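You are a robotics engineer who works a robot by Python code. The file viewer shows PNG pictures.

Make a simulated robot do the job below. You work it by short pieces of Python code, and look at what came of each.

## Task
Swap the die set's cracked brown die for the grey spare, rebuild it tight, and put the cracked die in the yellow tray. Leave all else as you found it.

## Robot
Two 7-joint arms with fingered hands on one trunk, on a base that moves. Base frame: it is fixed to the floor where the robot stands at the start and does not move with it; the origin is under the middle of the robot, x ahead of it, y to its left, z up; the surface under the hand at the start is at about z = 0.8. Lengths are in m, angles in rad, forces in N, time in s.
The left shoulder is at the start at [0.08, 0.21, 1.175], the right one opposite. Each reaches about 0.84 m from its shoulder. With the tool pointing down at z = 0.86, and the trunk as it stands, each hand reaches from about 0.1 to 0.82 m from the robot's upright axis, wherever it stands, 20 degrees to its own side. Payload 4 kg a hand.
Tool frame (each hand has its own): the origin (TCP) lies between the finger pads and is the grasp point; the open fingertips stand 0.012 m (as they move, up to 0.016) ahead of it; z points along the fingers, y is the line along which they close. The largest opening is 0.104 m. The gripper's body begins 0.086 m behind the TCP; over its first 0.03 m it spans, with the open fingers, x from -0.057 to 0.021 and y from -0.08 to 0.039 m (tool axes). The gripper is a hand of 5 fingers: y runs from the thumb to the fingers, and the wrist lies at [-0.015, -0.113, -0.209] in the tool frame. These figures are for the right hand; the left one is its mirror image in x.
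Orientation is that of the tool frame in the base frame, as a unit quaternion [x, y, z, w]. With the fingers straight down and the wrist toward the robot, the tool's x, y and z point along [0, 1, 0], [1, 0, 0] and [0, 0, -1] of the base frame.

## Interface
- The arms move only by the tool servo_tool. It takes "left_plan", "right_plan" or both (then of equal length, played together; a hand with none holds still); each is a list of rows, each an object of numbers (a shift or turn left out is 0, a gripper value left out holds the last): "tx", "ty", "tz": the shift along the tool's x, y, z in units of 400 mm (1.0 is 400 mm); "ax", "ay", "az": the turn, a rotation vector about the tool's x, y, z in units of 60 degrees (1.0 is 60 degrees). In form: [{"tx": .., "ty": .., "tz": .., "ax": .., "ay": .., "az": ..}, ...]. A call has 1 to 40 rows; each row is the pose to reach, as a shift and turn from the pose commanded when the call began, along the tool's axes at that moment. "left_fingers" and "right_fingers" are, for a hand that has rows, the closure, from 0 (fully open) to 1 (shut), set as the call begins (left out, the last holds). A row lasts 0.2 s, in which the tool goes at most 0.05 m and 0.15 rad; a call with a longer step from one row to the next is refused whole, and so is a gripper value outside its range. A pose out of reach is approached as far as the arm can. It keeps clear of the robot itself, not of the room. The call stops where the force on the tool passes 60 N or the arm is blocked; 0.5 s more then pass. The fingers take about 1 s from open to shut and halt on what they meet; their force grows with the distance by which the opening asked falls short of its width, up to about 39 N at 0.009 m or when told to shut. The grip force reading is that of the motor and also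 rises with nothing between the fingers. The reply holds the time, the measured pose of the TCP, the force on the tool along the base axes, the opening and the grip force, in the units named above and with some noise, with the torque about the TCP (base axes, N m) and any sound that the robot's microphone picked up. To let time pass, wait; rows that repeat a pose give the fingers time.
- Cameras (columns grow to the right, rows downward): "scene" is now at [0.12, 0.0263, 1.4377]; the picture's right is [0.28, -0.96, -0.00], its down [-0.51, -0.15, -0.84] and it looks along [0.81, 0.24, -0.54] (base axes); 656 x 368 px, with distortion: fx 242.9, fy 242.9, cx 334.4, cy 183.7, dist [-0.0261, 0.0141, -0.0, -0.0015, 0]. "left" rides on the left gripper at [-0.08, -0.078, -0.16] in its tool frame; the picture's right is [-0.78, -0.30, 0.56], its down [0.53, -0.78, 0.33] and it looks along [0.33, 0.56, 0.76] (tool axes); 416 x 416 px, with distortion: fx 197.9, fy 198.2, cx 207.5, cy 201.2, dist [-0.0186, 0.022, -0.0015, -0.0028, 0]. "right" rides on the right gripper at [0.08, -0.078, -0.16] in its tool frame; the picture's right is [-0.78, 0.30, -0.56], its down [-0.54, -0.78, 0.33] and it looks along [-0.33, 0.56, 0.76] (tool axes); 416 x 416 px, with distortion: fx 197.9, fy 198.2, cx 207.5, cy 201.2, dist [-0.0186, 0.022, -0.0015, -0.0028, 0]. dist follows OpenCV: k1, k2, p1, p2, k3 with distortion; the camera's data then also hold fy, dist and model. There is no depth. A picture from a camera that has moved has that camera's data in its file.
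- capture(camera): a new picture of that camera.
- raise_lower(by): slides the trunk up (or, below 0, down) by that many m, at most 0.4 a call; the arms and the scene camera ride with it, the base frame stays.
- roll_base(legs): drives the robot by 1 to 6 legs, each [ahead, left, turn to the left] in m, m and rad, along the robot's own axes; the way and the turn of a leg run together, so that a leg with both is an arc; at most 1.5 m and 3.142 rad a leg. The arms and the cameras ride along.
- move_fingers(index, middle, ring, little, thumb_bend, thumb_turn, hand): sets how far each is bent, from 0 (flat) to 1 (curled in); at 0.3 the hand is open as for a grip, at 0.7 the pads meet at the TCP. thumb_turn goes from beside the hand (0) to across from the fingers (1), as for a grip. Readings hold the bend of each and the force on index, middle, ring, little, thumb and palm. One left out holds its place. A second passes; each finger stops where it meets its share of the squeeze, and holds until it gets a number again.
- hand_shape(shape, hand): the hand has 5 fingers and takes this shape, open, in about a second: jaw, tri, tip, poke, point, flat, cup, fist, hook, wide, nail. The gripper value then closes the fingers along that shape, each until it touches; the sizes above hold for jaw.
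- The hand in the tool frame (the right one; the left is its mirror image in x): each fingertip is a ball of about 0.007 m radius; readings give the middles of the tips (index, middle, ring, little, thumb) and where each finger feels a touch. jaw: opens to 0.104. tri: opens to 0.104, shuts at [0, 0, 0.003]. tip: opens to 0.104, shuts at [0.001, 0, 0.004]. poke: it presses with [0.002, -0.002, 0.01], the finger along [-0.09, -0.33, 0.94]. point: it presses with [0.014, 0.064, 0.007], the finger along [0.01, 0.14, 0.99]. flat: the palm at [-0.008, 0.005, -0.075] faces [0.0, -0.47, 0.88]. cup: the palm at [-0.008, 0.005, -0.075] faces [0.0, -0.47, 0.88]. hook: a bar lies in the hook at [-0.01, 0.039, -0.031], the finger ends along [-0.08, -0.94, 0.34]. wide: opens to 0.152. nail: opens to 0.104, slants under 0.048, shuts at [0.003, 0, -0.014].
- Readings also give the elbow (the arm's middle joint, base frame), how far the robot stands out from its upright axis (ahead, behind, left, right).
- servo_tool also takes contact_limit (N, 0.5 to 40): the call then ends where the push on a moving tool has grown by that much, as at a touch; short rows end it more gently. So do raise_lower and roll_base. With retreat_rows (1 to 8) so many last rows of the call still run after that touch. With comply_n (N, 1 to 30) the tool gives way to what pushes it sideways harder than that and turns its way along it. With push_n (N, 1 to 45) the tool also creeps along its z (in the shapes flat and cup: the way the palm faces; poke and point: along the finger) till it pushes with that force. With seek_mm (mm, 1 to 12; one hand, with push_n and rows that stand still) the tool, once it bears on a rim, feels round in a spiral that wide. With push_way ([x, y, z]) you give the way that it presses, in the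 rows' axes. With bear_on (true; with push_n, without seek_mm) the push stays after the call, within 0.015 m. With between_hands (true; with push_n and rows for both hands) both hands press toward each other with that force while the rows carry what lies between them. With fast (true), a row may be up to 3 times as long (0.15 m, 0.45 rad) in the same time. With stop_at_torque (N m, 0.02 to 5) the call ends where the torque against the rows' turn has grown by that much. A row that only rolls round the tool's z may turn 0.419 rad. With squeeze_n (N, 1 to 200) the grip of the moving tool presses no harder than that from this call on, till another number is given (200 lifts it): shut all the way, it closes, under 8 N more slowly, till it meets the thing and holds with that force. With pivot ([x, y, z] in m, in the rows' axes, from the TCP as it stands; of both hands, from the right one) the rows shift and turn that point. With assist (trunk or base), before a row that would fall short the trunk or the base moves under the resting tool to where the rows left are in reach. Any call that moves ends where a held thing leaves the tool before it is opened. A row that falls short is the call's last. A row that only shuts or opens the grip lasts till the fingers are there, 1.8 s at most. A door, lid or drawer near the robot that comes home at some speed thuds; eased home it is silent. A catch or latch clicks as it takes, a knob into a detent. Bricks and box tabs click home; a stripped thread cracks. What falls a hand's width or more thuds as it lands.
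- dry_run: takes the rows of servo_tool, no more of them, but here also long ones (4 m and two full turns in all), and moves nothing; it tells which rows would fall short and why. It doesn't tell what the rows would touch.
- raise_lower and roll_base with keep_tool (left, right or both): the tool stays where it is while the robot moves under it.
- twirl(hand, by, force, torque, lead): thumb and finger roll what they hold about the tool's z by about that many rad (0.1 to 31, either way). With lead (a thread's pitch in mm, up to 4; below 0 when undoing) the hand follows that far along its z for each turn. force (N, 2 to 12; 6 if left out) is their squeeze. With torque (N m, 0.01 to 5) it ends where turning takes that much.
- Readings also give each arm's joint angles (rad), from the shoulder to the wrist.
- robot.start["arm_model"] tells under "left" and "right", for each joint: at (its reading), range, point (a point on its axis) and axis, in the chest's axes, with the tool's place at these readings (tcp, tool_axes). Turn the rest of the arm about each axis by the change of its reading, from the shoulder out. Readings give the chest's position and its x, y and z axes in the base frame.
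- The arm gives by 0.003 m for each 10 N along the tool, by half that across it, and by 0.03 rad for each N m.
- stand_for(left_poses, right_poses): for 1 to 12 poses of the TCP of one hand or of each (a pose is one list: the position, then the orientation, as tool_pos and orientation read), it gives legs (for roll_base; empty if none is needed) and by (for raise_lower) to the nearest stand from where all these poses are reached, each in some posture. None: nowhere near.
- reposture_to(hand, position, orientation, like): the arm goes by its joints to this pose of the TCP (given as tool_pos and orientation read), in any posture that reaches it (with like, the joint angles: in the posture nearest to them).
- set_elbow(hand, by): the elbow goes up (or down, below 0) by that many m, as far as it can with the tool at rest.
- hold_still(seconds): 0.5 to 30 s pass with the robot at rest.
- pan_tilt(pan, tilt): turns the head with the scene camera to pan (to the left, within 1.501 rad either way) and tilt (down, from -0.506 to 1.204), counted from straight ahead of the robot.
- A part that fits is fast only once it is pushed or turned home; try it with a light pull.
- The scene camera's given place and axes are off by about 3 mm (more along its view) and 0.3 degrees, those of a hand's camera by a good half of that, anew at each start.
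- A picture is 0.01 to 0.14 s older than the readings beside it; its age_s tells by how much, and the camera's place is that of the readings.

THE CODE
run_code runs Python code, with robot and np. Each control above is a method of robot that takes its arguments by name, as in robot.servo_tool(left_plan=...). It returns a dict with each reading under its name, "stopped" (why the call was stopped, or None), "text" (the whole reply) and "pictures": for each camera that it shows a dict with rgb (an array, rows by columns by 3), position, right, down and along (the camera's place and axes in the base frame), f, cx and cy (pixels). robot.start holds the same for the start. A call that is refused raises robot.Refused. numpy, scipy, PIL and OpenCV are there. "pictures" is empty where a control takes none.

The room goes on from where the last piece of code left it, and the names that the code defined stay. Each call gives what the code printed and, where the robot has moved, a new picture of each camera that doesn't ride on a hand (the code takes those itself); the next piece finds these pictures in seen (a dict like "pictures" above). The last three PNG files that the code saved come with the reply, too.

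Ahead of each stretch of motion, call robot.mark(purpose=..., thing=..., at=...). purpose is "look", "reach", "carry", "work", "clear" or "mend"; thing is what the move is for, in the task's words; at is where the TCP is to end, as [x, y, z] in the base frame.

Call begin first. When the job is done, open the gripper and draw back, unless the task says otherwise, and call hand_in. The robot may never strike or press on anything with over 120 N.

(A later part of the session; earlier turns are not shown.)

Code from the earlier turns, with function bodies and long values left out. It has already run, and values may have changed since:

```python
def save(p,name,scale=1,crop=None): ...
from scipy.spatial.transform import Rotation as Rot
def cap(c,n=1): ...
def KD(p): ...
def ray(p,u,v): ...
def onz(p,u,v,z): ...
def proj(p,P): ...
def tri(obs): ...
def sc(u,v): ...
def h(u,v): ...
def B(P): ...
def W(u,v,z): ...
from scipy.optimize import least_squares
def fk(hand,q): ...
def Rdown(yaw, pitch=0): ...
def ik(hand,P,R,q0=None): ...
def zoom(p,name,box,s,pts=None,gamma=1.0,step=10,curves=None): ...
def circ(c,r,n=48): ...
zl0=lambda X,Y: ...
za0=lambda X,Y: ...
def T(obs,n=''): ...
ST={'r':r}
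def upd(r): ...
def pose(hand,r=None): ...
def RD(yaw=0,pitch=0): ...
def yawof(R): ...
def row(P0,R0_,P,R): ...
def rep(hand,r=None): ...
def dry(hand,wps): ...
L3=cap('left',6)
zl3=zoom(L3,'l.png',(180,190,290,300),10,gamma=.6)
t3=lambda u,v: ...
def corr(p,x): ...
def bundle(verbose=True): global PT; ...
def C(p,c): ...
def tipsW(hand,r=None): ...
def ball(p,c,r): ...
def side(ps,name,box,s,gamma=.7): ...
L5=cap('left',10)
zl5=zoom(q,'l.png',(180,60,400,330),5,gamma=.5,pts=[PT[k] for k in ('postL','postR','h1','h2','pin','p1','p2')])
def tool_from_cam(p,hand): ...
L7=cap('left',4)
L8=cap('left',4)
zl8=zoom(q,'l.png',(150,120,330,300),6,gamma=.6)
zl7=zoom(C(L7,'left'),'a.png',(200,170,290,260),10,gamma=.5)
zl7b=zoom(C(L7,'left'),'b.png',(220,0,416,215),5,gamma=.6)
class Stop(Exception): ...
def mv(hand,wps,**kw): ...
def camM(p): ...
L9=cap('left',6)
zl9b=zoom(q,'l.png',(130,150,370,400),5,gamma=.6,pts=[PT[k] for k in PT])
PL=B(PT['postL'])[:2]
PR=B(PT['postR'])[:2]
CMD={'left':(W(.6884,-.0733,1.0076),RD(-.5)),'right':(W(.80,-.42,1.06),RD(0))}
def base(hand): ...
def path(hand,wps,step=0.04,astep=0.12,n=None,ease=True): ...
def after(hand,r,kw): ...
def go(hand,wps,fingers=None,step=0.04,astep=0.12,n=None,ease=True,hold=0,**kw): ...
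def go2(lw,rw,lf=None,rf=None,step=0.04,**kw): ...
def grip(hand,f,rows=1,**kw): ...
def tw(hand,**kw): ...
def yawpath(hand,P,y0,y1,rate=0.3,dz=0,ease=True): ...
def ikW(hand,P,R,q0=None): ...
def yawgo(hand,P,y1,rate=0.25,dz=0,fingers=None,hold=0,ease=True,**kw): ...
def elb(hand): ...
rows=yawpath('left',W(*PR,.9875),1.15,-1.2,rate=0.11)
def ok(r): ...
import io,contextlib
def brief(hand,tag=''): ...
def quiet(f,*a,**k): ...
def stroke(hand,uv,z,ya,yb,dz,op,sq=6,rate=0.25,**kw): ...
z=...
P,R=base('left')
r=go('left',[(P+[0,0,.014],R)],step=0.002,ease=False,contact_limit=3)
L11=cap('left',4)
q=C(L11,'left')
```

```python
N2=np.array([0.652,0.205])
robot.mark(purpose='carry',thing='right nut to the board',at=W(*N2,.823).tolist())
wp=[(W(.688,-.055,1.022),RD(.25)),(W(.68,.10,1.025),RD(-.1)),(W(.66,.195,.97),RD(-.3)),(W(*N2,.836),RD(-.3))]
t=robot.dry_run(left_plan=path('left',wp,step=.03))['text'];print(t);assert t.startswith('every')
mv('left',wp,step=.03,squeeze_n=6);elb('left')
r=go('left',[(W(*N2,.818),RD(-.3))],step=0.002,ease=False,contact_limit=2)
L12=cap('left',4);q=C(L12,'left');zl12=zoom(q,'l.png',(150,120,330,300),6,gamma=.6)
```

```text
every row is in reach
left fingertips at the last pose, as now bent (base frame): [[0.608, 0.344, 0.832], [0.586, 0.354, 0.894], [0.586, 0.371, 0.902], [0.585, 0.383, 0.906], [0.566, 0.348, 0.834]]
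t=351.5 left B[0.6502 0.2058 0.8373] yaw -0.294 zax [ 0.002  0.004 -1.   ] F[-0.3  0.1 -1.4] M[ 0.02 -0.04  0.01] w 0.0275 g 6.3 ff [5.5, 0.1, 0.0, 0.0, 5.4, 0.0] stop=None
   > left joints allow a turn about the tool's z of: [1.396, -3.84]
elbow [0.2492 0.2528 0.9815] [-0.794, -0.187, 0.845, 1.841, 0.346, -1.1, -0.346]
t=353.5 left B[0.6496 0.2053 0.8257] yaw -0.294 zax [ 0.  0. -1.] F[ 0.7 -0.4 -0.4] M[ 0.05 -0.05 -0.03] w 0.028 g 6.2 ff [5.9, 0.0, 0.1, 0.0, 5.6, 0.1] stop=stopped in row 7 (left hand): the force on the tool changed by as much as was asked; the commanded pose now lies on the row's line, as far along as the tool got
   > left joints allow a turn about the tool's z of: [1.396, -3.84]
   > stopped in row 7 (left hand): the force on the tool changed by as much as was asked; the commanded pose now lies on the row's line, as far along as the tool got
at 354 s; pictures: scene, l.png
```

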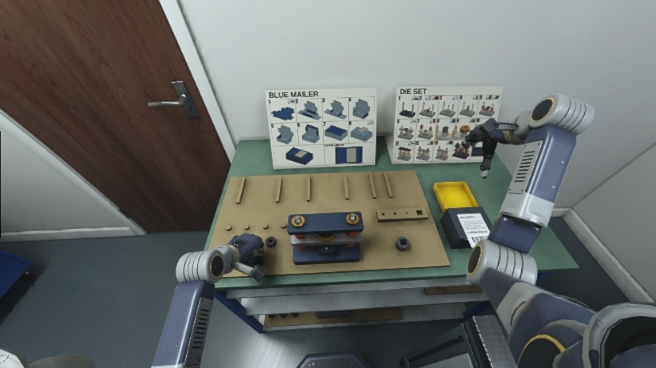

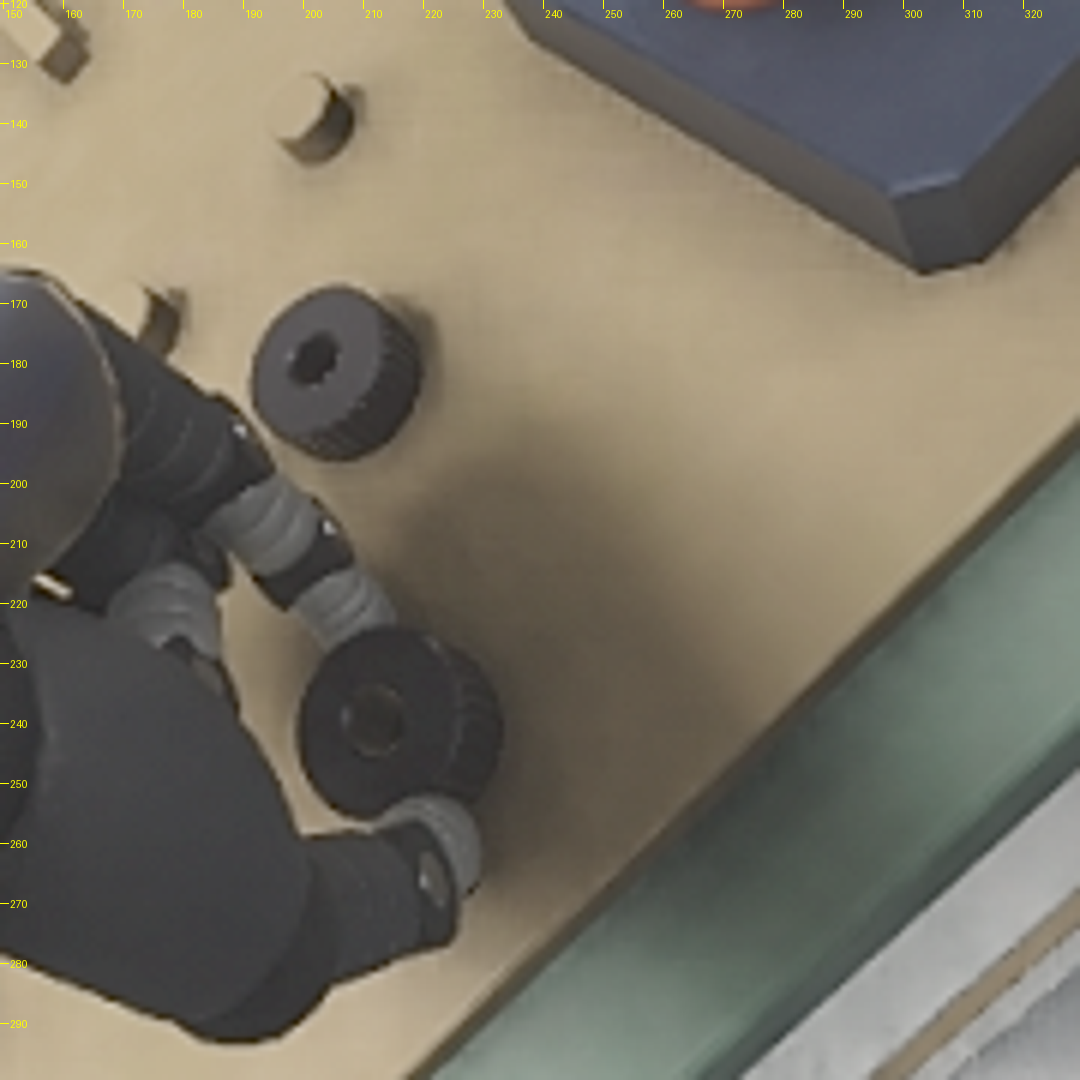

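```python
NUT1=T([(C(L7,'left'),*zl7(394,410)),(C(L8,'left'),*zl8(418,450)),(C(L12,'left'),*zl12(313,357))],'nut1')
S6=cap('scene',6)
def fitcyl(p,pts_top,r,z0,guess):
    pass
q=C(L12,'left');c=onz(q,*zl12(375,719),0.83)
print(B(c),B(onz(q,*zl12(375,719),0.826)),B(tipsW('left')[0]),B(tipsW('left')[4]))
zoom(q,'l.png',(180,155,250,270),9,gamma=.5,curves=[circ(NUT1,.015),circ(NUT1-[0,0,.014],.015),circ(c,.015),circ(c-[0,0,.014],.015)])
```

```text
nut1 [0.7065 0.1701 0.8369] [array([0.1, 0.2]), array([-0.2, -0.8]), array([0. , 0.4])]
[0.6506 0.203  0.83  ] [0.653  0.2044 0.826 ] [0.6673 0.199  0.8219] [0.6283 0.2113 0.8235]
at 354 s; pictures: l.png
```

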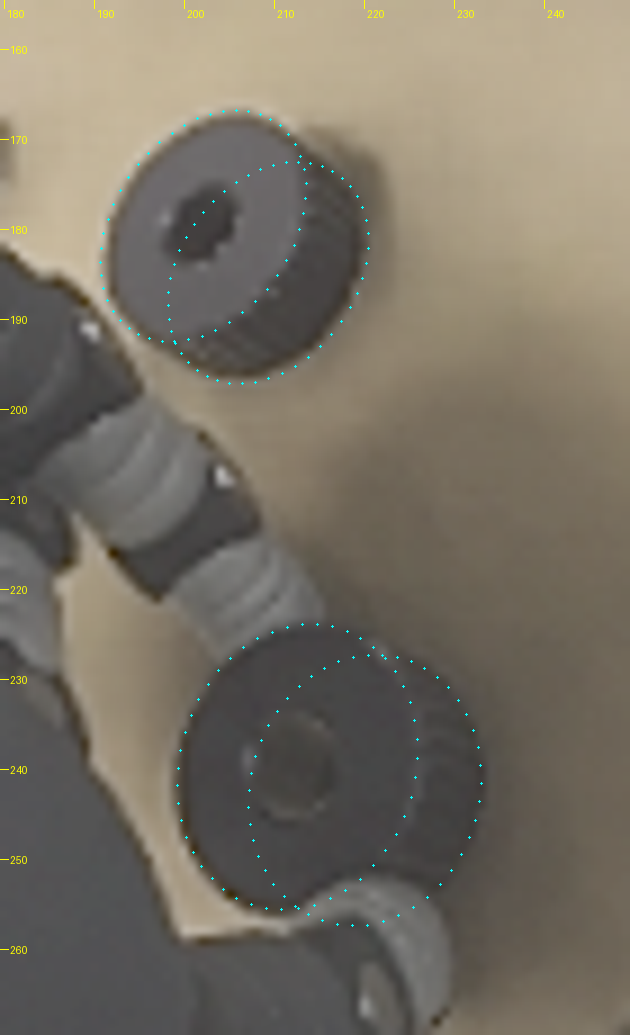

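```python
robot.mark(purpose='clear',thing='right nut on the board',at=W(.655,.2,.90).tolist())
P,R=base('left')
quiet(mv,'left',[(P-[0,0,.0012],R)],n=1)
ok(quiet(grip,'left',0.58,squeeze_n=6))
quiet(mv,'left',[(P+[0,0,.05],R)],step=.025,ease=False);brief('left')
L13=cap('left',4);q13=C(L13,'left');zl13=zoom(q13,'l.png',(180,150,330,300),7,gamma=.6)
q9=C(L9,'left');q3=C(L3,'left');q5=C(L5,'left');q7=C(L7,'left')
T([(q9,*zl9b(180,1208)),(q3,*zl3(590,897)),(q7,*zl7b(326,318))],'FL1')
T([(q9,*zl9b(198,1212)),(q3,*zl3(650,895)),(q7,*zl7b(410,278))],'FL2')
T([(q9,*zl9b(86,1003)),(q3,*zl3(381,610)),(q7,*zl7b(38,258))],'BL1')
T([(q9,*zl9b(88,980)),(q3,*zl3(386,562)),(q7,*zl7b(42,218))],'BL2')
for n,uv in dict(BR2=(503,351),BR1=(526,347)).items(): print(n,B(onz(q9,*zl9b(*uv),.964)))
for n,uv in dict(FR1=(988,316),FR2=(995,358)).items(): print(n,B(onz(q5,*zl5(*uv),.964)))
zoom(q9,'a.png',(135,320,195,385),15,gamma=.6,curves=[circ(W(*PL,.970),.0165),circ(W(*PL,.964),.0165),circ(W(*PL,.970),.0085)])
```

```text
t=356.6 B[0.6493 0.2049 0.8752] yaw -0.29 F[-0.5 -0.1 -0.2] M[-0.01  0.   -0.01] w 0.0434 ff [0.0, 0.0, 0.1, 0.1, 0.0, 0.0] el [0.26 0.24 0.98] None []
FL1 [0.667  0.0972 0.9596] [array([-0. ,  0.1]), array([0.5, 0.1]), array([-1.4,  0. ])]
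FL2 [0.6624 0.092  0.9597] [array([ 1. , -0.3]), array([-0.2,  0.4]), array([-1.6, -1.3])]
BL1 [0.7143 0.0965 0.9596] [array([0.6, 0.7]), array([ 0.5, -0.5]), array([-2.2, -0.1])]
BL2 [0.7177 0.092  0.9604] [array([0.4, 0. ]), array([0.5, 0. ]), array([-2. , -0.4])]
BR2 [ 0.7144 -0.0983  0.964 ]
BR1 [ 0.7096 -0.1023  0.964 ]
FR1 [ 0.6638 -0.1     0.964 ]
FR2 [ 0.658  -0.0937  0.964 ]
at 357 s; pictures: scene, l.png, a.png
```

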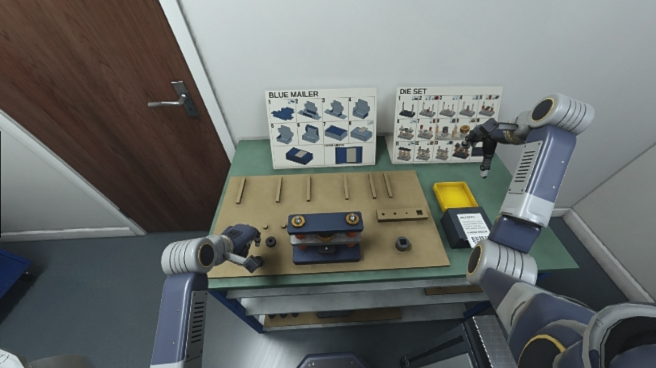

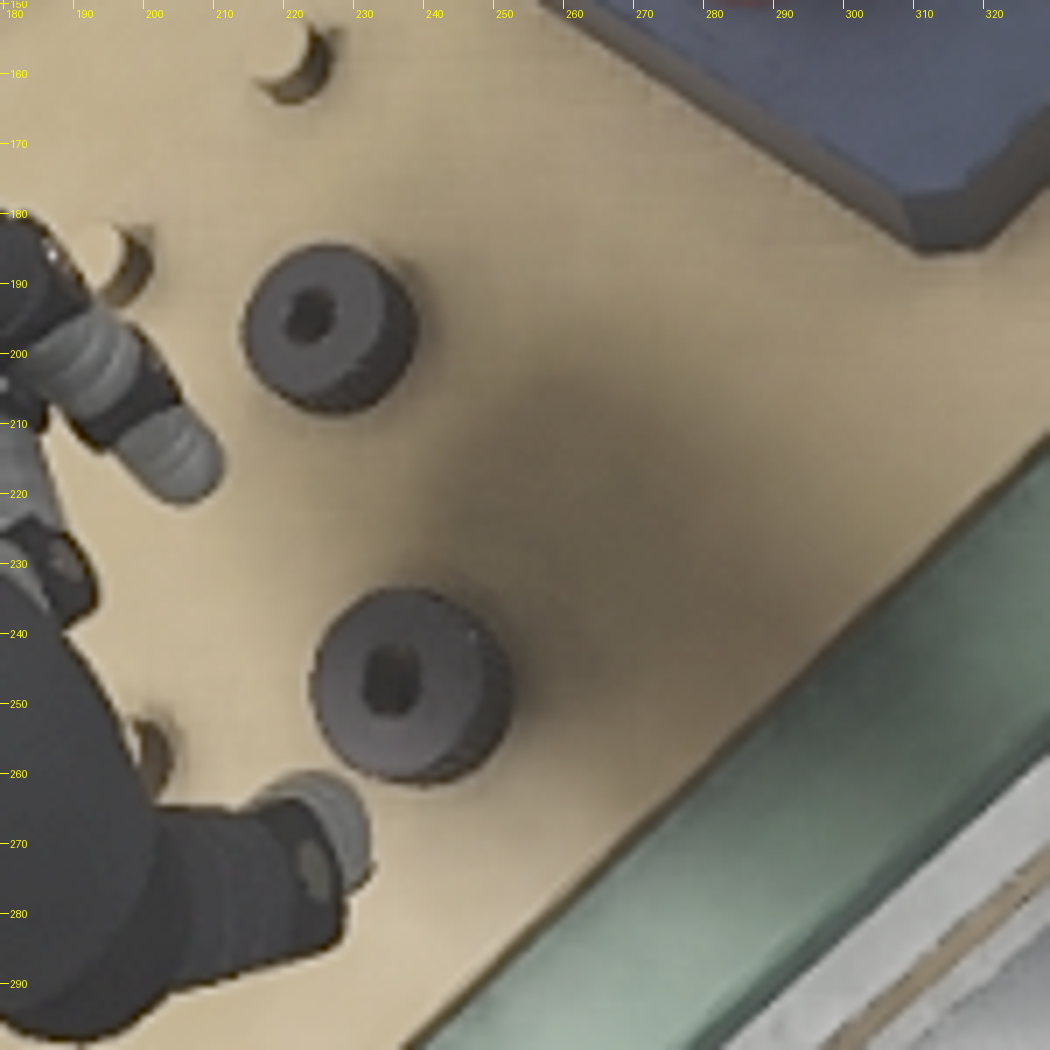

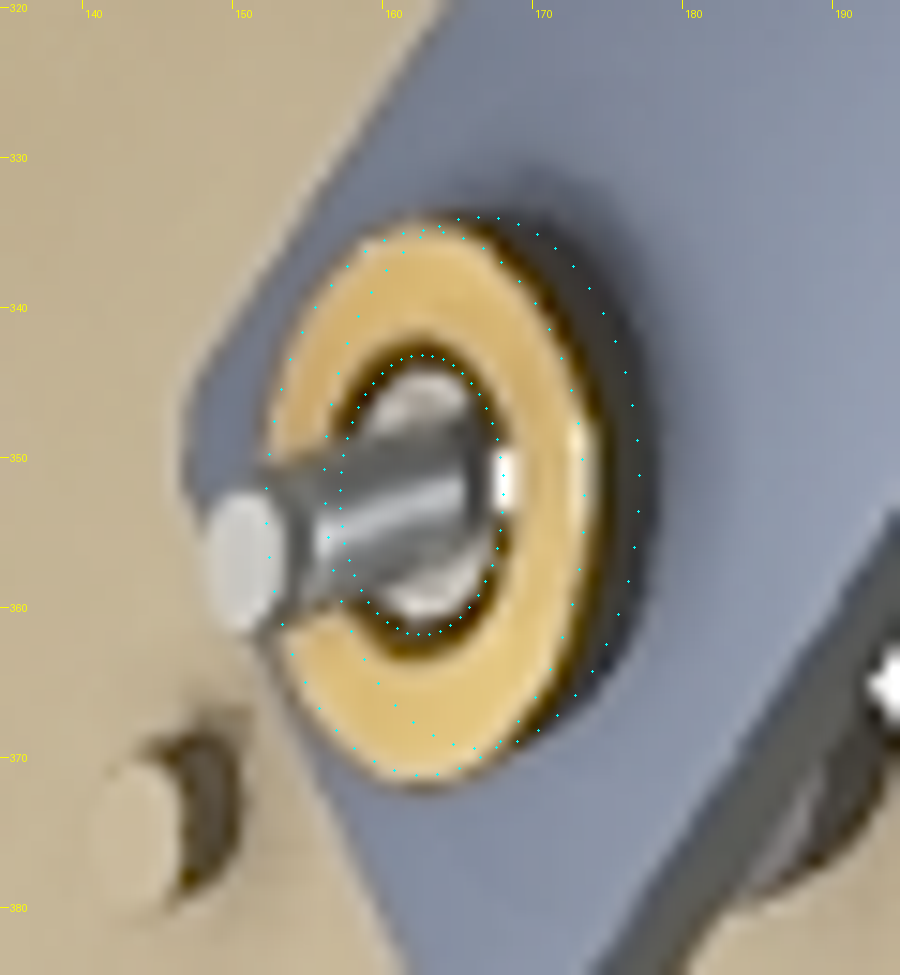

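```python
robot.mark(purpose='reach',thing='left washer',at=W(*PL,.965).tolist())
upd(robot.hand_shape(shape='nail',hand='left'));print(ST['r']['left_fingertips'])
wp=[(W(.66,.19,.97),RD(-.45)),(W(.68,.11,1.02),RD(-.7)),(W(*PL,1.0),RD(-.75))]
t=robot.dry_run(left_plan=path('left',wp))['text'];print(t);assert t.startswith('every')
mv('left',wp,fingers=0.56,squeeze_n=5,hold=1);elb('left')
print(ST['r']['left_fingertips'])
L14=cap('left',4);q=C(L14,'left');tp=tipsW('left')
zl14=zoom(q,'l.png',(170,190,280,300),9,gamma=.6,curves=[ball(q,tp[0],.007),ball(q,tp[4],.007),circ(W(*PL,.970),.0175),circ(W(*PL,.962),.0175)])
```

```text
[[-0.001, 0.0583, 0.0022], [0.009, -0.0028, -0.0479], [0.0247, -0.0067, -0.0561], [0.0355, -0.0082, -0.0626], [0.0003, -0.0589, 0.0019]]
every row is in reach
left fingertips at the last pose, as now bent (base frame): [[0.707, 0.192, 0.999], [0.659, 0.232, 1.048], [0.664, 0.248, 1.056], [0.669, 0.258, 1.062], [0.606, 0.252, 0.998]]
t=360.6 left B[0.6928 0.0687 0.9996] yaw -0.751 zax [ 0.  0. -1.] F[-0.4  0.6  0.3] M[ 0.01 -0.01  0.03] w 0.0457 g 0.1 ff [0.0, 0.1, 0.0, 0.0, 0.1, 0.1] stop=None
   > left joints allow a turn about the tool's z of: [0.524, -3.84]
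elbow [0.3979 0.105  1.0078] [-0.754, 0.531, 0.74, 1.887, 0.077, -1.794, -0.716]
[[-0.0015, 0.0296, -0.0145], [0.0095, -0.0038, -0.0469], [0.025, -0.0076, -0.0548], [0.0355, -0.0082, -0.0626], [-0.0009, -0.0311, -0.0145]]
at 361 s; pictures: scene, l.png
```

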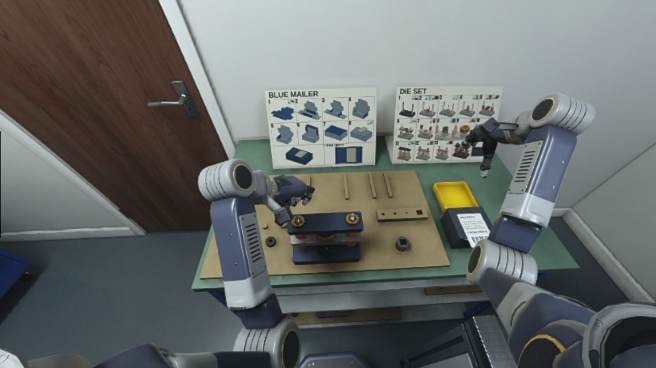

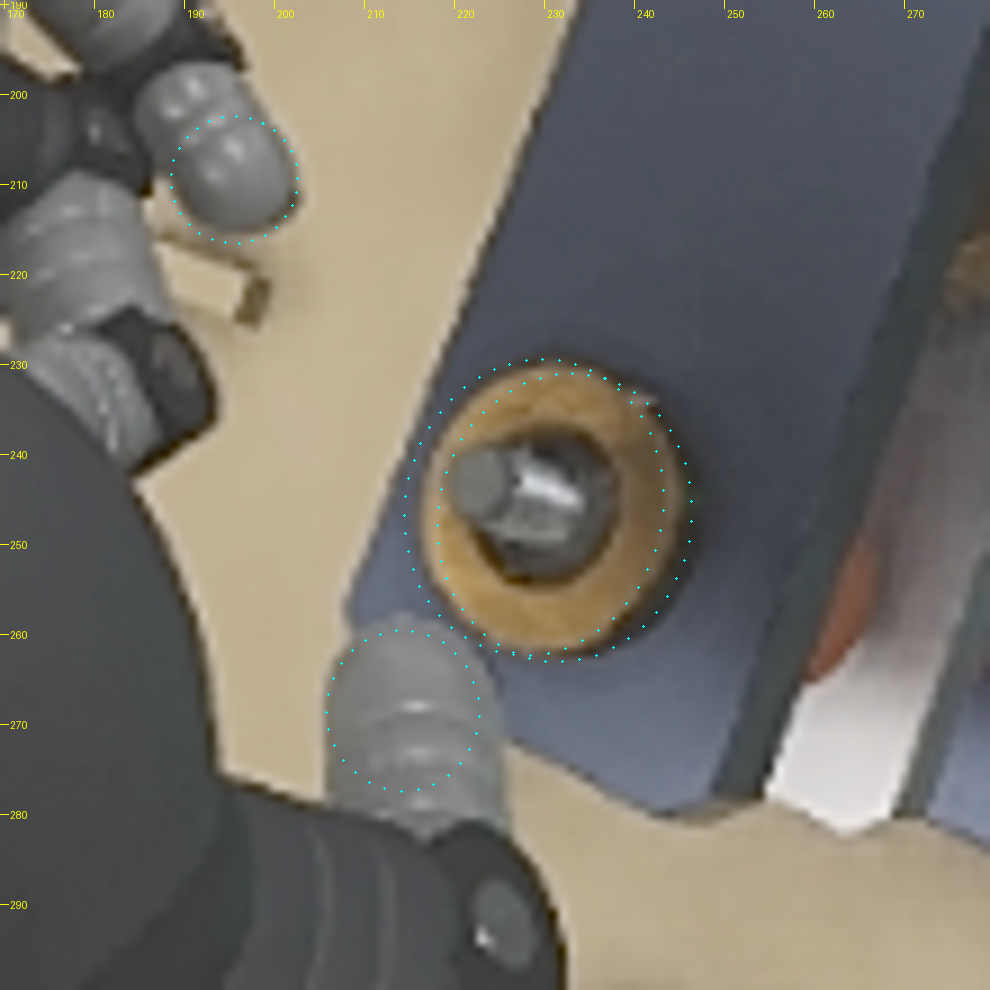

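```python
MOUNT={'left':(np.array([-.0803,-.0781,-.1600]),Rot.from_matrix(np.array([[-0.7756,0.5360,0.3333],[-0.2965,-0.7755,0.5574],[0.5573,0.3335,0.7604]])).as_matrix())}
def tcp_cam(p,hand):
    t,M=MOUNT[hand];R=camM(p)@M.T;return p['position']-R@t,R
print(B(tcp_cam(L14,'left')[0]),'post',B(onz(q,*zl14(480,482),.987)),'washer',B(onz(q,*zl14(548,505),.970)))
def sync(hand,p=None):
    p=p or cap(hand);CMD[hand]=tcp_cam(p,hand)
def mid(hand):
    t=np.array(ST['r'][hand+'_fingertips']);return (t[0]+t[4])/2
wc=onz(q,*zl14(548,505),.970);R=RD(-.75);m=mid('left');off=R@np.array([m[0],m[1],0])
sync('left',L14)
tgt=wc-off;tgt[2]=0.9595
mv('left',[(tgt,R)],step=.012,hold=1)
r=upd(robot.servo_tool(left_plan=[dict(tx=0.)]*5,push_n=3));CMD['left']=None;rep('left');print(r['left_fingertips'])
L15=cap('left',4);q=C(L15,'left');tp=tipsW('left')
zl15=zoom(q,'l.png',(160,185,260,285),9,gamma=.6,curves=[circ(wc,.0175)])
```

```text
[0.6912 0.0693 1.0003] post [0.6869 0.0684 0.987 ] washer [0.6875 0.0683 0.97  ]
t=361.8 left B[0.6903 0.0688 0.9596] yaw -0.751 zax [ 0.  0. -1.] F[0.3 0.9 0.1] M[-0.02 -0.06 -0.01] w 0.0457 g 0.0 ff [0.0, 0.0, 0.0, 0.0, 0.0, 0.1] stop=None
   > left joints allow a turn about the tool's z of: [0.698, -3.84]
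t=363.1 left B[0.6912 0.0693 0.958 ] yaw -0.751 zax [ 0.001 -0.002 -1.   ] F[2.3 0.8 3.2] M[-0.    0.03  0.  ] w 0.0457 g 0.0 ff [0.0, 4.3, 0.0, 0.0, 0.0, 0.1] stop=None
   > left joints allow a turn about the tool's z of: [3.142, -3.84]
[[-0.0015, 0.0296, -0.0145], [0.0083, -0.0035, -0.0479], [0.025, -0.0076, -0.0548], [0.0355, -0.0082, -0.0626], [-0.0009, -0.0311, -0.0145]]
at 363 s; pictures: scene, l.png
```

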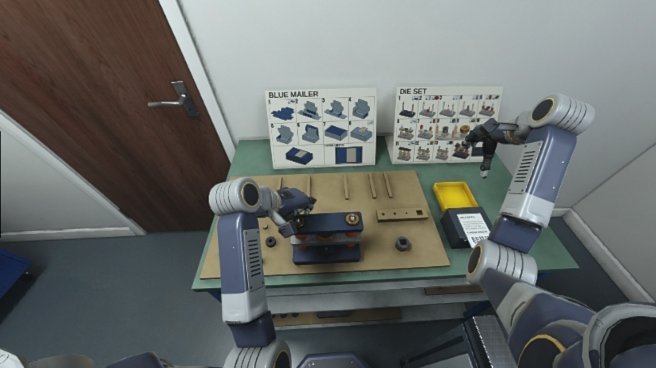

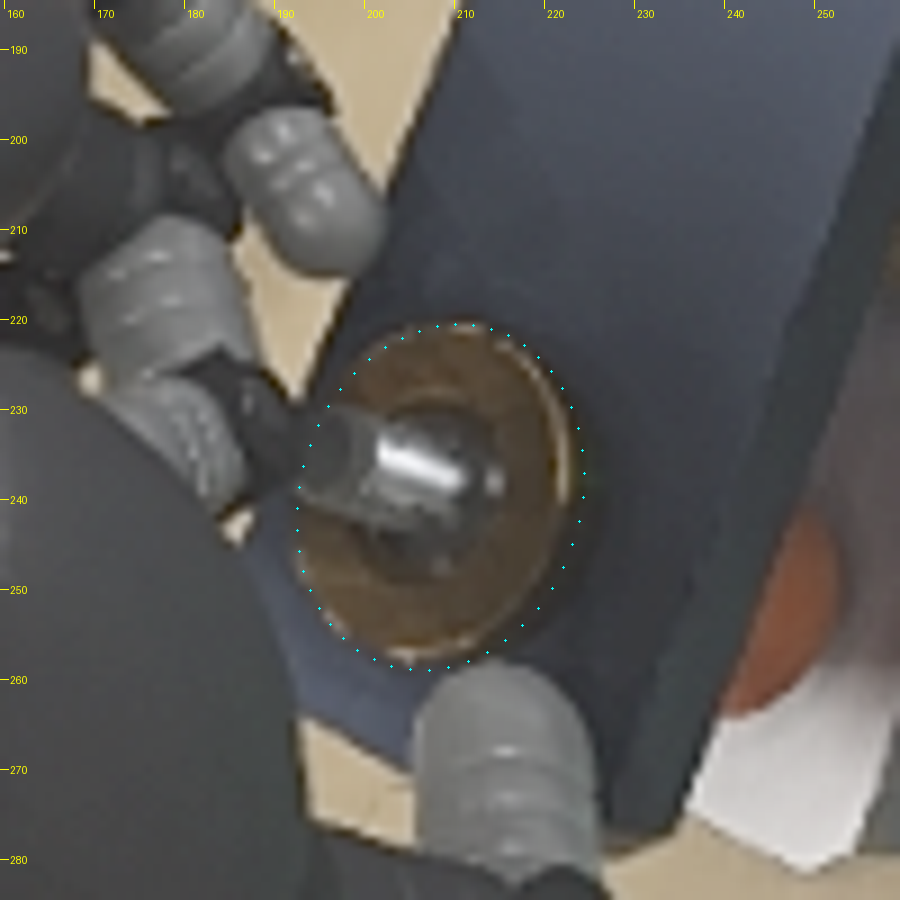

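```python
def lean(R,th): return R@Rot.from_rotvec([0,-th,0]).as_matrix()
sync('left',L15);print(B(CMD['left'][0]))
wc=onz(q,*zl15(432,484),.970);print(B(wc))
RW=lean(RD(-.75),0.35);mN=np.array([-.0012,-.0007,-.0145])
def at_tips(P,R,m): return np.array(P)-R@m
wcL=np.array([wc[0],wc[1],0])
mv('left',[(at_tips(wcL+[0,0,.9765],lean(RD(-.75),.18),mN),lean(RD(-.75),.18)),(at_tips(wcL+[0,0,.9735],RW,mN),RW)],astep=.1,hold=1)
down=(RW.T@[0,0,-1.]).tolist()
r=upd(robot.servo_tool(left_plan=[dict(tx=0.)]*6,push_n=3,push_way=down));CMD['left']=None;rep('left');print(B(tipsW('left')[0]),B(tipsW('left')[4]))
L15=cap('left',4);q=C(L15,'left');tp=tipsW('left')
zl15=zoom(q,'l.png',(160,185,260,285),9,gamma=.6,curves=[circ(wc,.0175)])
```

```text
[0.69   0.0679 0.9591]
[0.688  0.0676 0.97  ]
t=364.7 left B[0.6858 0.0656 0.956 ] yaw -0.754 zax [-0.237 -0.249 -0.939] F[ 0.2 -0.6 -0.1] M[ 0.02 -0.01 -0.02] w 0.0457 g 0.1 ff [0.0, 0.0, 0.0, 0.1, 0.1, 0.0] stop=None
   > left joints allow a turn about the tool's z of: [2.618, -3.84]
t=366.2 left B[0.6861 0.0664 0.953 ] yaw -0.754 zax [-0.238 -0.247 -0.939] F[0.1 0.6 4.2] M[0.06 0.03 0.01] w 0.0457 g 0.1 ff [0.1, 0.0, 0.1, 0.0, 3.2, 0.1] stop=None
   > left joints allow a turn about the tool's z of: [2.618, -3.84]
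[0.7102 0.0487 0.967 ] [0.6663 0.0906 0.9671]
at 366 s; pictures: scene, l.png
```

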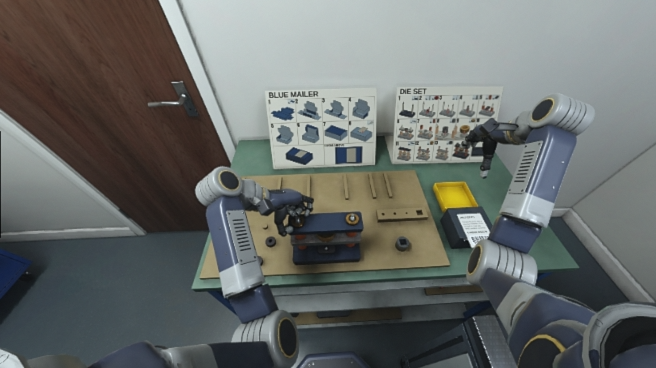

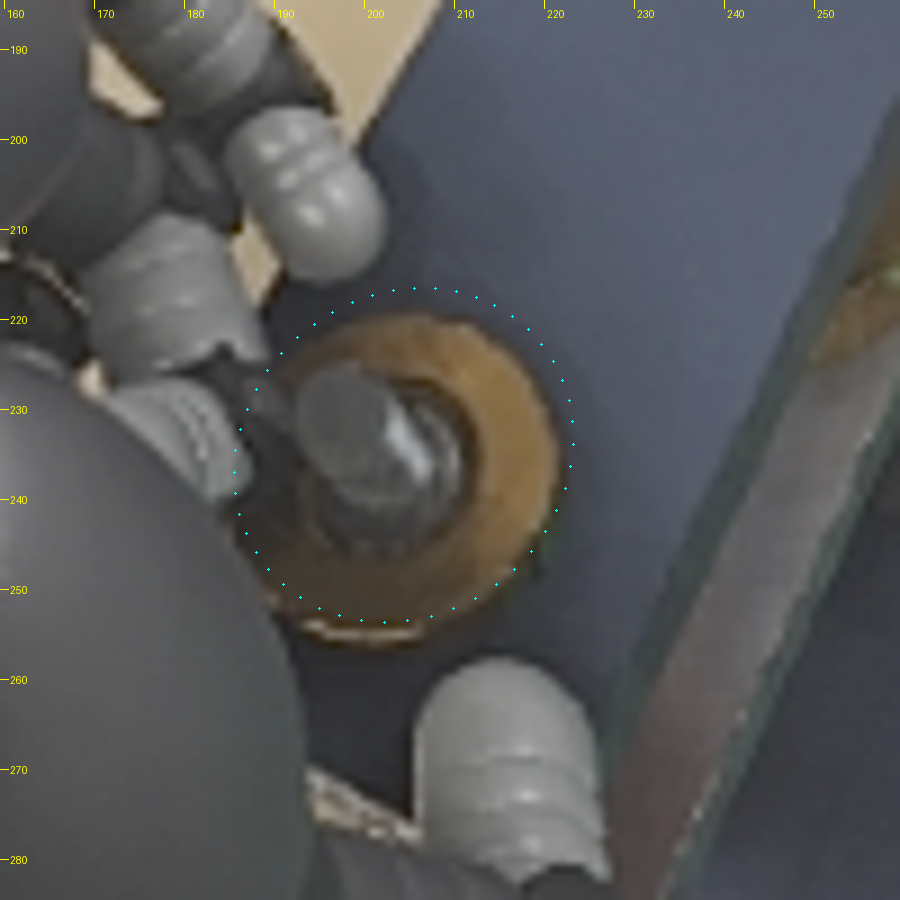

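```python
r=upd(robot.servo_tool(left_plan=[dict(tx=0.)]*4,left_fingers=1.0,squeeze_n=5,push_n=3,push_way=down));CMD['left']=None;rep('left');print(r['left_fingertips'],B(tipsW('left')[0]),B(tipsW('left')[4]))
ok(r)
sync('left');P,R=base('left');WL_pick=(P.copy(),R.copy());print(B(P))
robot.mark(purpose='carry',thing='left washer to its pedestal',at=W(.6838,.3179,.83).tolist())
mv('left',[(P+[0,0,.036],R)],step=.008,ease=False)
print(ST['r']['left_fingertips'])
L16=cap('left',4);q=C(L16,'left')
zl16=zoom(q,'l.png',(160,185,260,285),9,gamma=.6)
```

```text
t=367.7 left B[0.6856 0.0658 0.9528] yaw -0.754 zax [-0.241 -0.254 -0.936] F[0.  0.5 2.3] M[ 0.03  0.01 -0.03] w 0.029 g 3.6 ff [5.7, 0.0, 0.0, 0.0, 6.6, 0.1] stop=None
   > left joints allow a turn about the tool's z of: [2.618, -3.84]
[[-0.0021, 0.0211, -0.0142], [0.009, -0.004, -0.0519], [0.0251, -0.0068, -0.0614], [0.0365, -0.0078, -0.0642], [-0.0013, -0.023, -0.0145]] [0.7031 0.0535 0.9668] [0.6715 0.0843 0.9669]
[0.6852 0.0649 0.9541]
t=369.2 left B[0.6853 0.0643 0.9893] yaw -0.755 zax [-0.239 -0.256 -0.937] F[ 1.3 -0.2 -0.3] M[-0.    0.03 -0.01] w 0.028 g 4.8 ff [5.6, 0.0, 0.0, 0.1, 5.5, 0.0] stop=None
   > left joints allow a turn about the tool's z of: [2.793, -3.84]
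[[-0.0019, 0.021, -0.0127], [0.0099, -0.0029, -0.0557], [0.0256, -0.0048, -0.0625], [0.0367, -0.0061, -0.0679], [-0.0013, -0.023, -0.0145]]
at 369 s; pictures: scene, l.png
```

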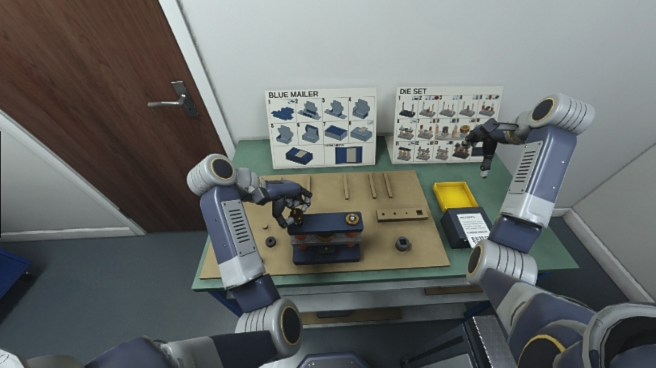

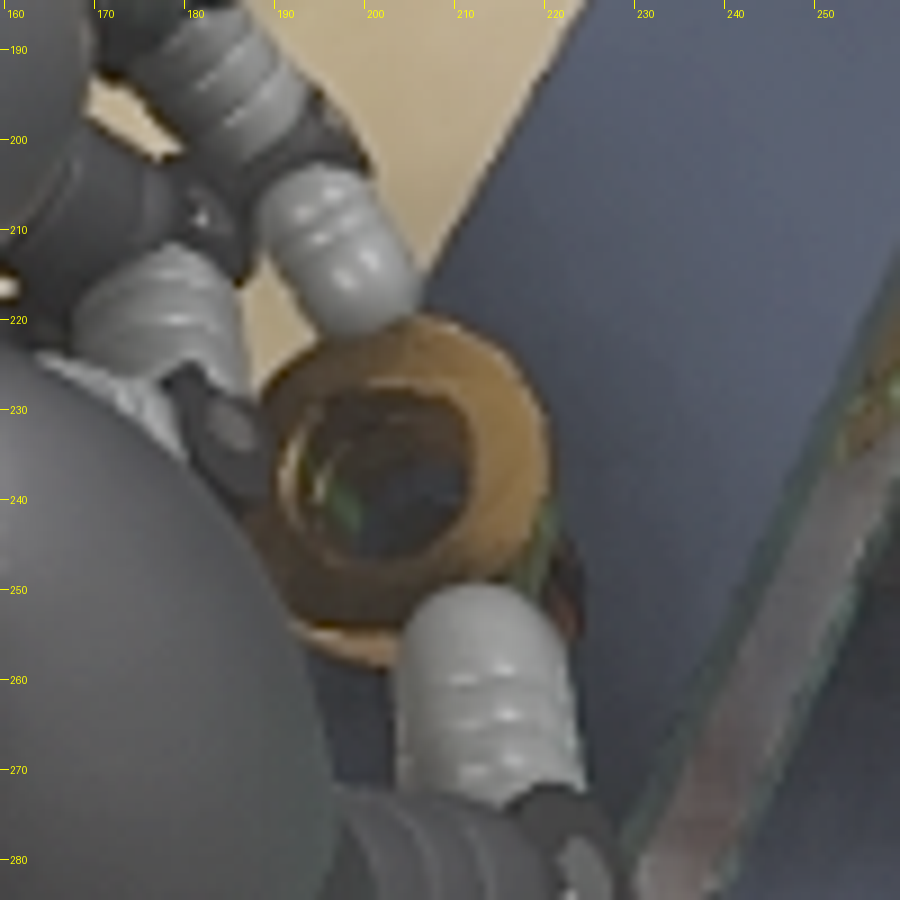

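```python
W1=np.array([.825,.277]);W2=np.array([.825,.215])
def atw(uv,z,R=RW): return at_tips(W(*uv,z),R,mN)
robot.mark(purpose='carry',thing='left washer to the board',at=atw(W1,.82).tolist())
wp=[(atw((.71,.12),1.012),RW),(atw((.80,.25),.94),RW),(atw(W1,.834),RW)]
t=robot.dry_run(left_plan=path('left',wp,step=.03))['text'];print(t);assert t.startswith('every')
mv('left',wp,step=.03);elb('left')
r=go('left',[(atw(W1,.812),RW)],step=0.002,ease=False,contact_limit=2.5);print(B(tipsW('left')[0]),B(tipsW('left')[4]))
L17=cap('left',4);q=C(L17,'left');zl17=zoom(q,'l.png',(130,150,330,330),5,gamma=.6)
```

```text
every row is in reach
left fingertips at the last pose, as now bent (base frame): [[0.76, 0.443, 0.831], [0.751, 0.477, 0.867], [0.758, 0.493, 0.868], [0.764, 0.505, 0.869], [0.722, 0.466, 0.832]]
t=372.8 left B[0.8257 0.2739 0.8197] yaw -0.749 zax [-0.23  -0.252 -0.94 ] F[-1.6 -1.4  6.7] M[ 0.05 -0.01  0.  ] w 0.029 g 4.8 ff [6.8, 0.0, 0.0, 0.1, 7.2, 0.0] stop=None
   > left joints allow a turn about the tool's z of: [0.0, -2.269]
elbow [0.5472 0.2766 1.1058] [0.321, 1.025, 0.691, 0.22, 0.126, -1.335, -1.33]
t=374.5 left B[0.8241 0.2763 0.8121] yaw -0.742 zax [-0.225 -0.251 -0.941] F[ 0.1 -0.  -1.2] M[-0.02 -0.01  0.  ] w 0.0208 g 5.0 ff [3.1, 0.6, 0.0, 0.1, 3.2, 0.0] stop=stopped in row 6 (left hand): the force on the tool changed by as much as was asked; the commanded pose now lies on the row's line, as far along as the tool got
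   > left joints allow a turn about the tool's z of: [0.0, -2.269]
   > stopped in row 6 (left hand): the force on the tool changed by as much as was asked; the commanded pose now lies on the row's line, as far along as the tool got
[0.8379 0.2662 0.8265] [0.8134 0.2918 0.8278]
at 374 s; pictures: scene, l.png
```

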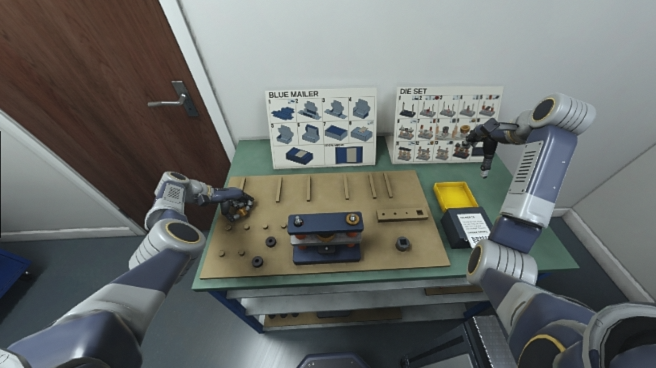

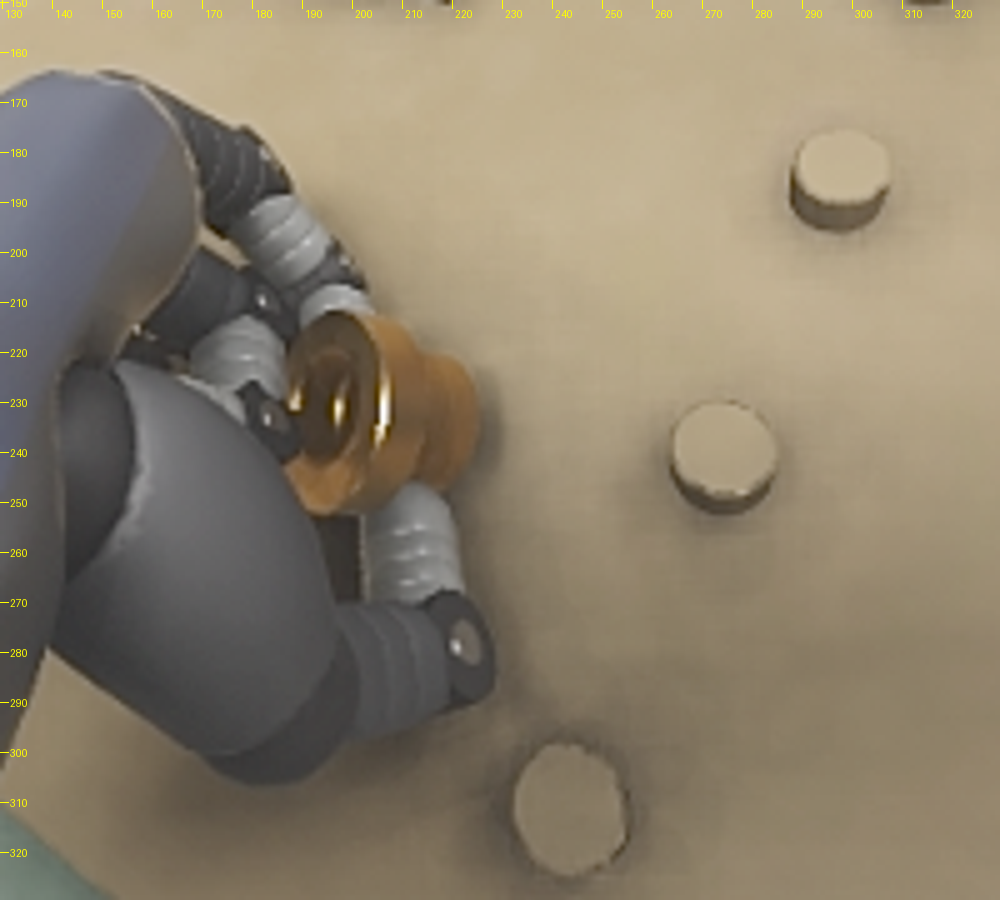

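```python
L17=cap('left',8);q=C(L17,'left');zl17=zoom(q,'l.png',(175,200,240,265),15,gamma=.6,step=5)
S7=cap('scene',8);zoom(C(S7,'scene'),'a.png',(210,180,290,275),10,gamma=.6)
print(ST['r']['left_fingertips'],ST['r']['text'])
```

```text
[[-0.0031, 0.017, -0.0141], [0.0091, -0.0027, -0.0569], [0.024, -0.0045, -0.0642], [0.0367, -0.0058, -0.0689], [-0.0014, -0.0183, -0.0163]] time_s: 374.5
left_tool_pos: [0.7408, 0.4547, 0.8121]
left_orientation: [0.851, 0.496, -0.147, 0.088]
left_force: [0.1, 0.0, -1.2]
left_moment: [-0.02, -0.02, 0.0]
left_gripper_width: 0.0208
left_grasp_force: 5.0
left_shape: nail
left_bend: [0.73, 1.0, 1.0, 1.0, 0.5, 1.0]
left_finger forces: [3.1, 0.6, 0.0, 0.1, 3.2, 0.0]
left_fingertips: [[-0.0031, 0.017, -0.0141], [0.0091, -0.0027, -0.0569], [0.024, -0.0045, -0.0642], [0.0367, -0.0058, -0.0689], [-0.0014, -0.0183, -0.0163]]
left_touch: [[-0.0035, 0.0126, -0.0167], [0.0075, 0.0128, -0.0264], -, -, [-0.0046, -0.014, -0.0172]]
left_joint angles: [0.335, 1.025, 0.689, 0.188, 0.126, -1.309, -1.344]
left_elbow: [0.4696, 0.3963, 1.1053]
right_tool_pos: [0.8749, -0.2278, 1.0604]
right_orientation: [0.622, 0.783, 0.0, -0.001]
right_force: [0.2, -0.3, -0.4]
right_moment: [0.03, 0.03, -0.05]
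right_gripper_width: 0.1037
right_grasp_force: 0.2
right_shape: jaw
right_bend: [0.3, 0.3, 0.3, 0.3, 0.3, 0.97]
right_finger forces: [0.1, 0.0, 0.0, 0.0, 0.0, 0.1]
right_fingertips: [[0.0063, 0.0576, 0.0031], [-0.011, 0.0587, 0.0033], [-0.028, 0.0586, -0.0003], [-0.0423, 0.0575, -0.0194], [0.0002, -0.0579, 0.0023]]
right_joint angles: [0.55, 0.883, -0.03, 1.358, 0.337, -1.656, -0.403]
right_elbow: [0.5507, -0.2071, 1.0687]
left joints allow a turn about the tool's z of: [0.0, -2.269]
trunk travel left (down, up): [-0.65, 0.19]
robot x, y, heading: [0.2233, 0.0541, 0.221]
stands out: [0.672, 0.27, 0.477, 0.481]
chest position: [0.2232, 0.0544, 1.2757]
chest axes: [[0.9758, 0.2186, -0.003], [-0.2186, 0.9758, 0.0004], [0.003, 0.0003, 1.0]]
head pan, tilt: [-0.051, 0.852]
stopped in row 6 (left hand): the force on the tool changed by as much as was asked; the commanded pose now lies on the row's line, as far along as the tool got
at 374 s; pictures: l.png, a.png
```

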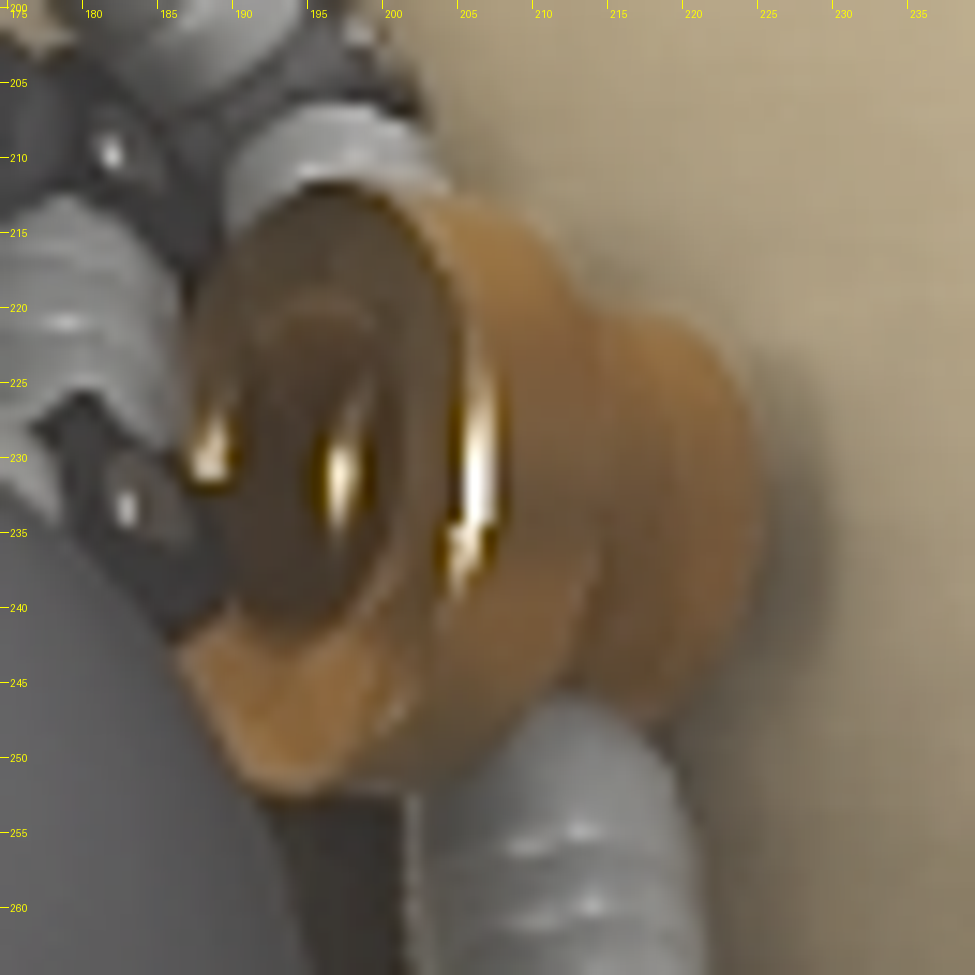

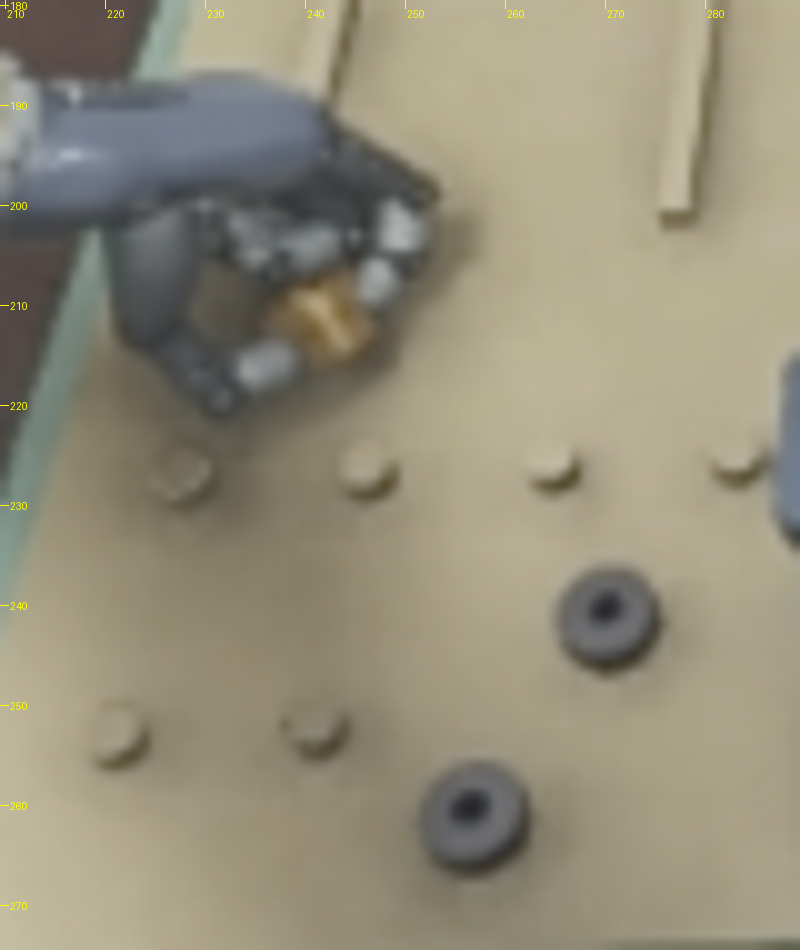

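```python
def circ3(c,a,r,n=120):
    a=a/np.linalg.norm(a);e=np.cross(a,[1,0,0.]);e/=np.linalg.norm(e);f=np.cross(a,e);t=np.linspace(0,2*np.pi,n,endpoint=False)
    return c+r*(np.outer(np.cos(t),e)+np.outer(np.sin(t),f))
def cres(q,c,a,r,px):
    # signed-free distance in px from points to the projected circle
    U_=proj(q,circ3(c,a,r,90));out=[]
    for p in px:
        d=np.linalg.norm(U_-p,axis=1);i=d.argmin();t=U_[(i+1)%90]-U_[i-1];t/=np.linalg.norm(t);out.append((p-U_[i])@np.array([-t[1],t[0]]))
    return np.array(out)
top=np.array([zl17(*p) for p in [(335,183),(270,205),(225,255),(190,330),(400,205),(445,280),(470,380),(472,470),(460,560),(430,670),(390,740),(300,795),(245,775),(205,705)]])
fb=np.array([zl17(*p) for p in [(480,198),(540,225),(585,295),(600,540),(580,640),(500,750),(440,788)]])
sb=np.array([zl17(*p) for p in [(680,320),(730,360),(760,450),(762,530),(740,620),(700,690),(655,722)]])
Pt,Rt=tcp_cam(L17,'left');tm=Pt+Rt@np.array([-.004,-.0007,-.017])
def f(x):
    c=x[:3];a=np.array([x[3],x[4],1]);a/=np.linalg.norm(a)
    d=tm-c;d-=a*(d@a)
    return np.r_[cres(q,c,a,x[8],top),cres(q,c-a*x[5],a,x[8],fb),cres(q,c-a*x[6],a,x[7],sb),d/.001,(x[8]-.016)/.0005]
s=least_squares(f,np.r_[tm+[0,.005,.01],.3,.4,.008,.022,.011,.016],x_scale=[.001]*3+[.05]*2+[.001]*4);x=s.x
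c=x[:3];a=np.array([x[3],x[4],1]);a/=np.linalg.norm(a)
print(B(c),B(a),x[5:],np.abs(s.fun).max(),'in tool',Rt.T@a,Rt.T@(c-Pt),'lowest',circ3(c-a*x[6],a,x[7])[:,2].min(),'tilt',np.arccos(a[2]))
zoom(q,'l.png',(175,200,240,265),15,gamma=.6,step=5,curves=[circ3(c,a,x[8]),circ3(c-a*x[5],a,x[8]),circ3(c-a*x[6],a,x[7])])
```

```text
[0.8309 0.2812 0.8398] [0.4772 0.4355 0.7633] [0.0091 0.0237 0.0126 0.0168] 1.8505731128576064 in tool [ 0.3487  0.0567 -0.9355] [-0.0013  0.0015 -0.0287] lowest 0.8135401497902498 tilt 0.7023567642878776
at 374 s; pictures: l.png
```

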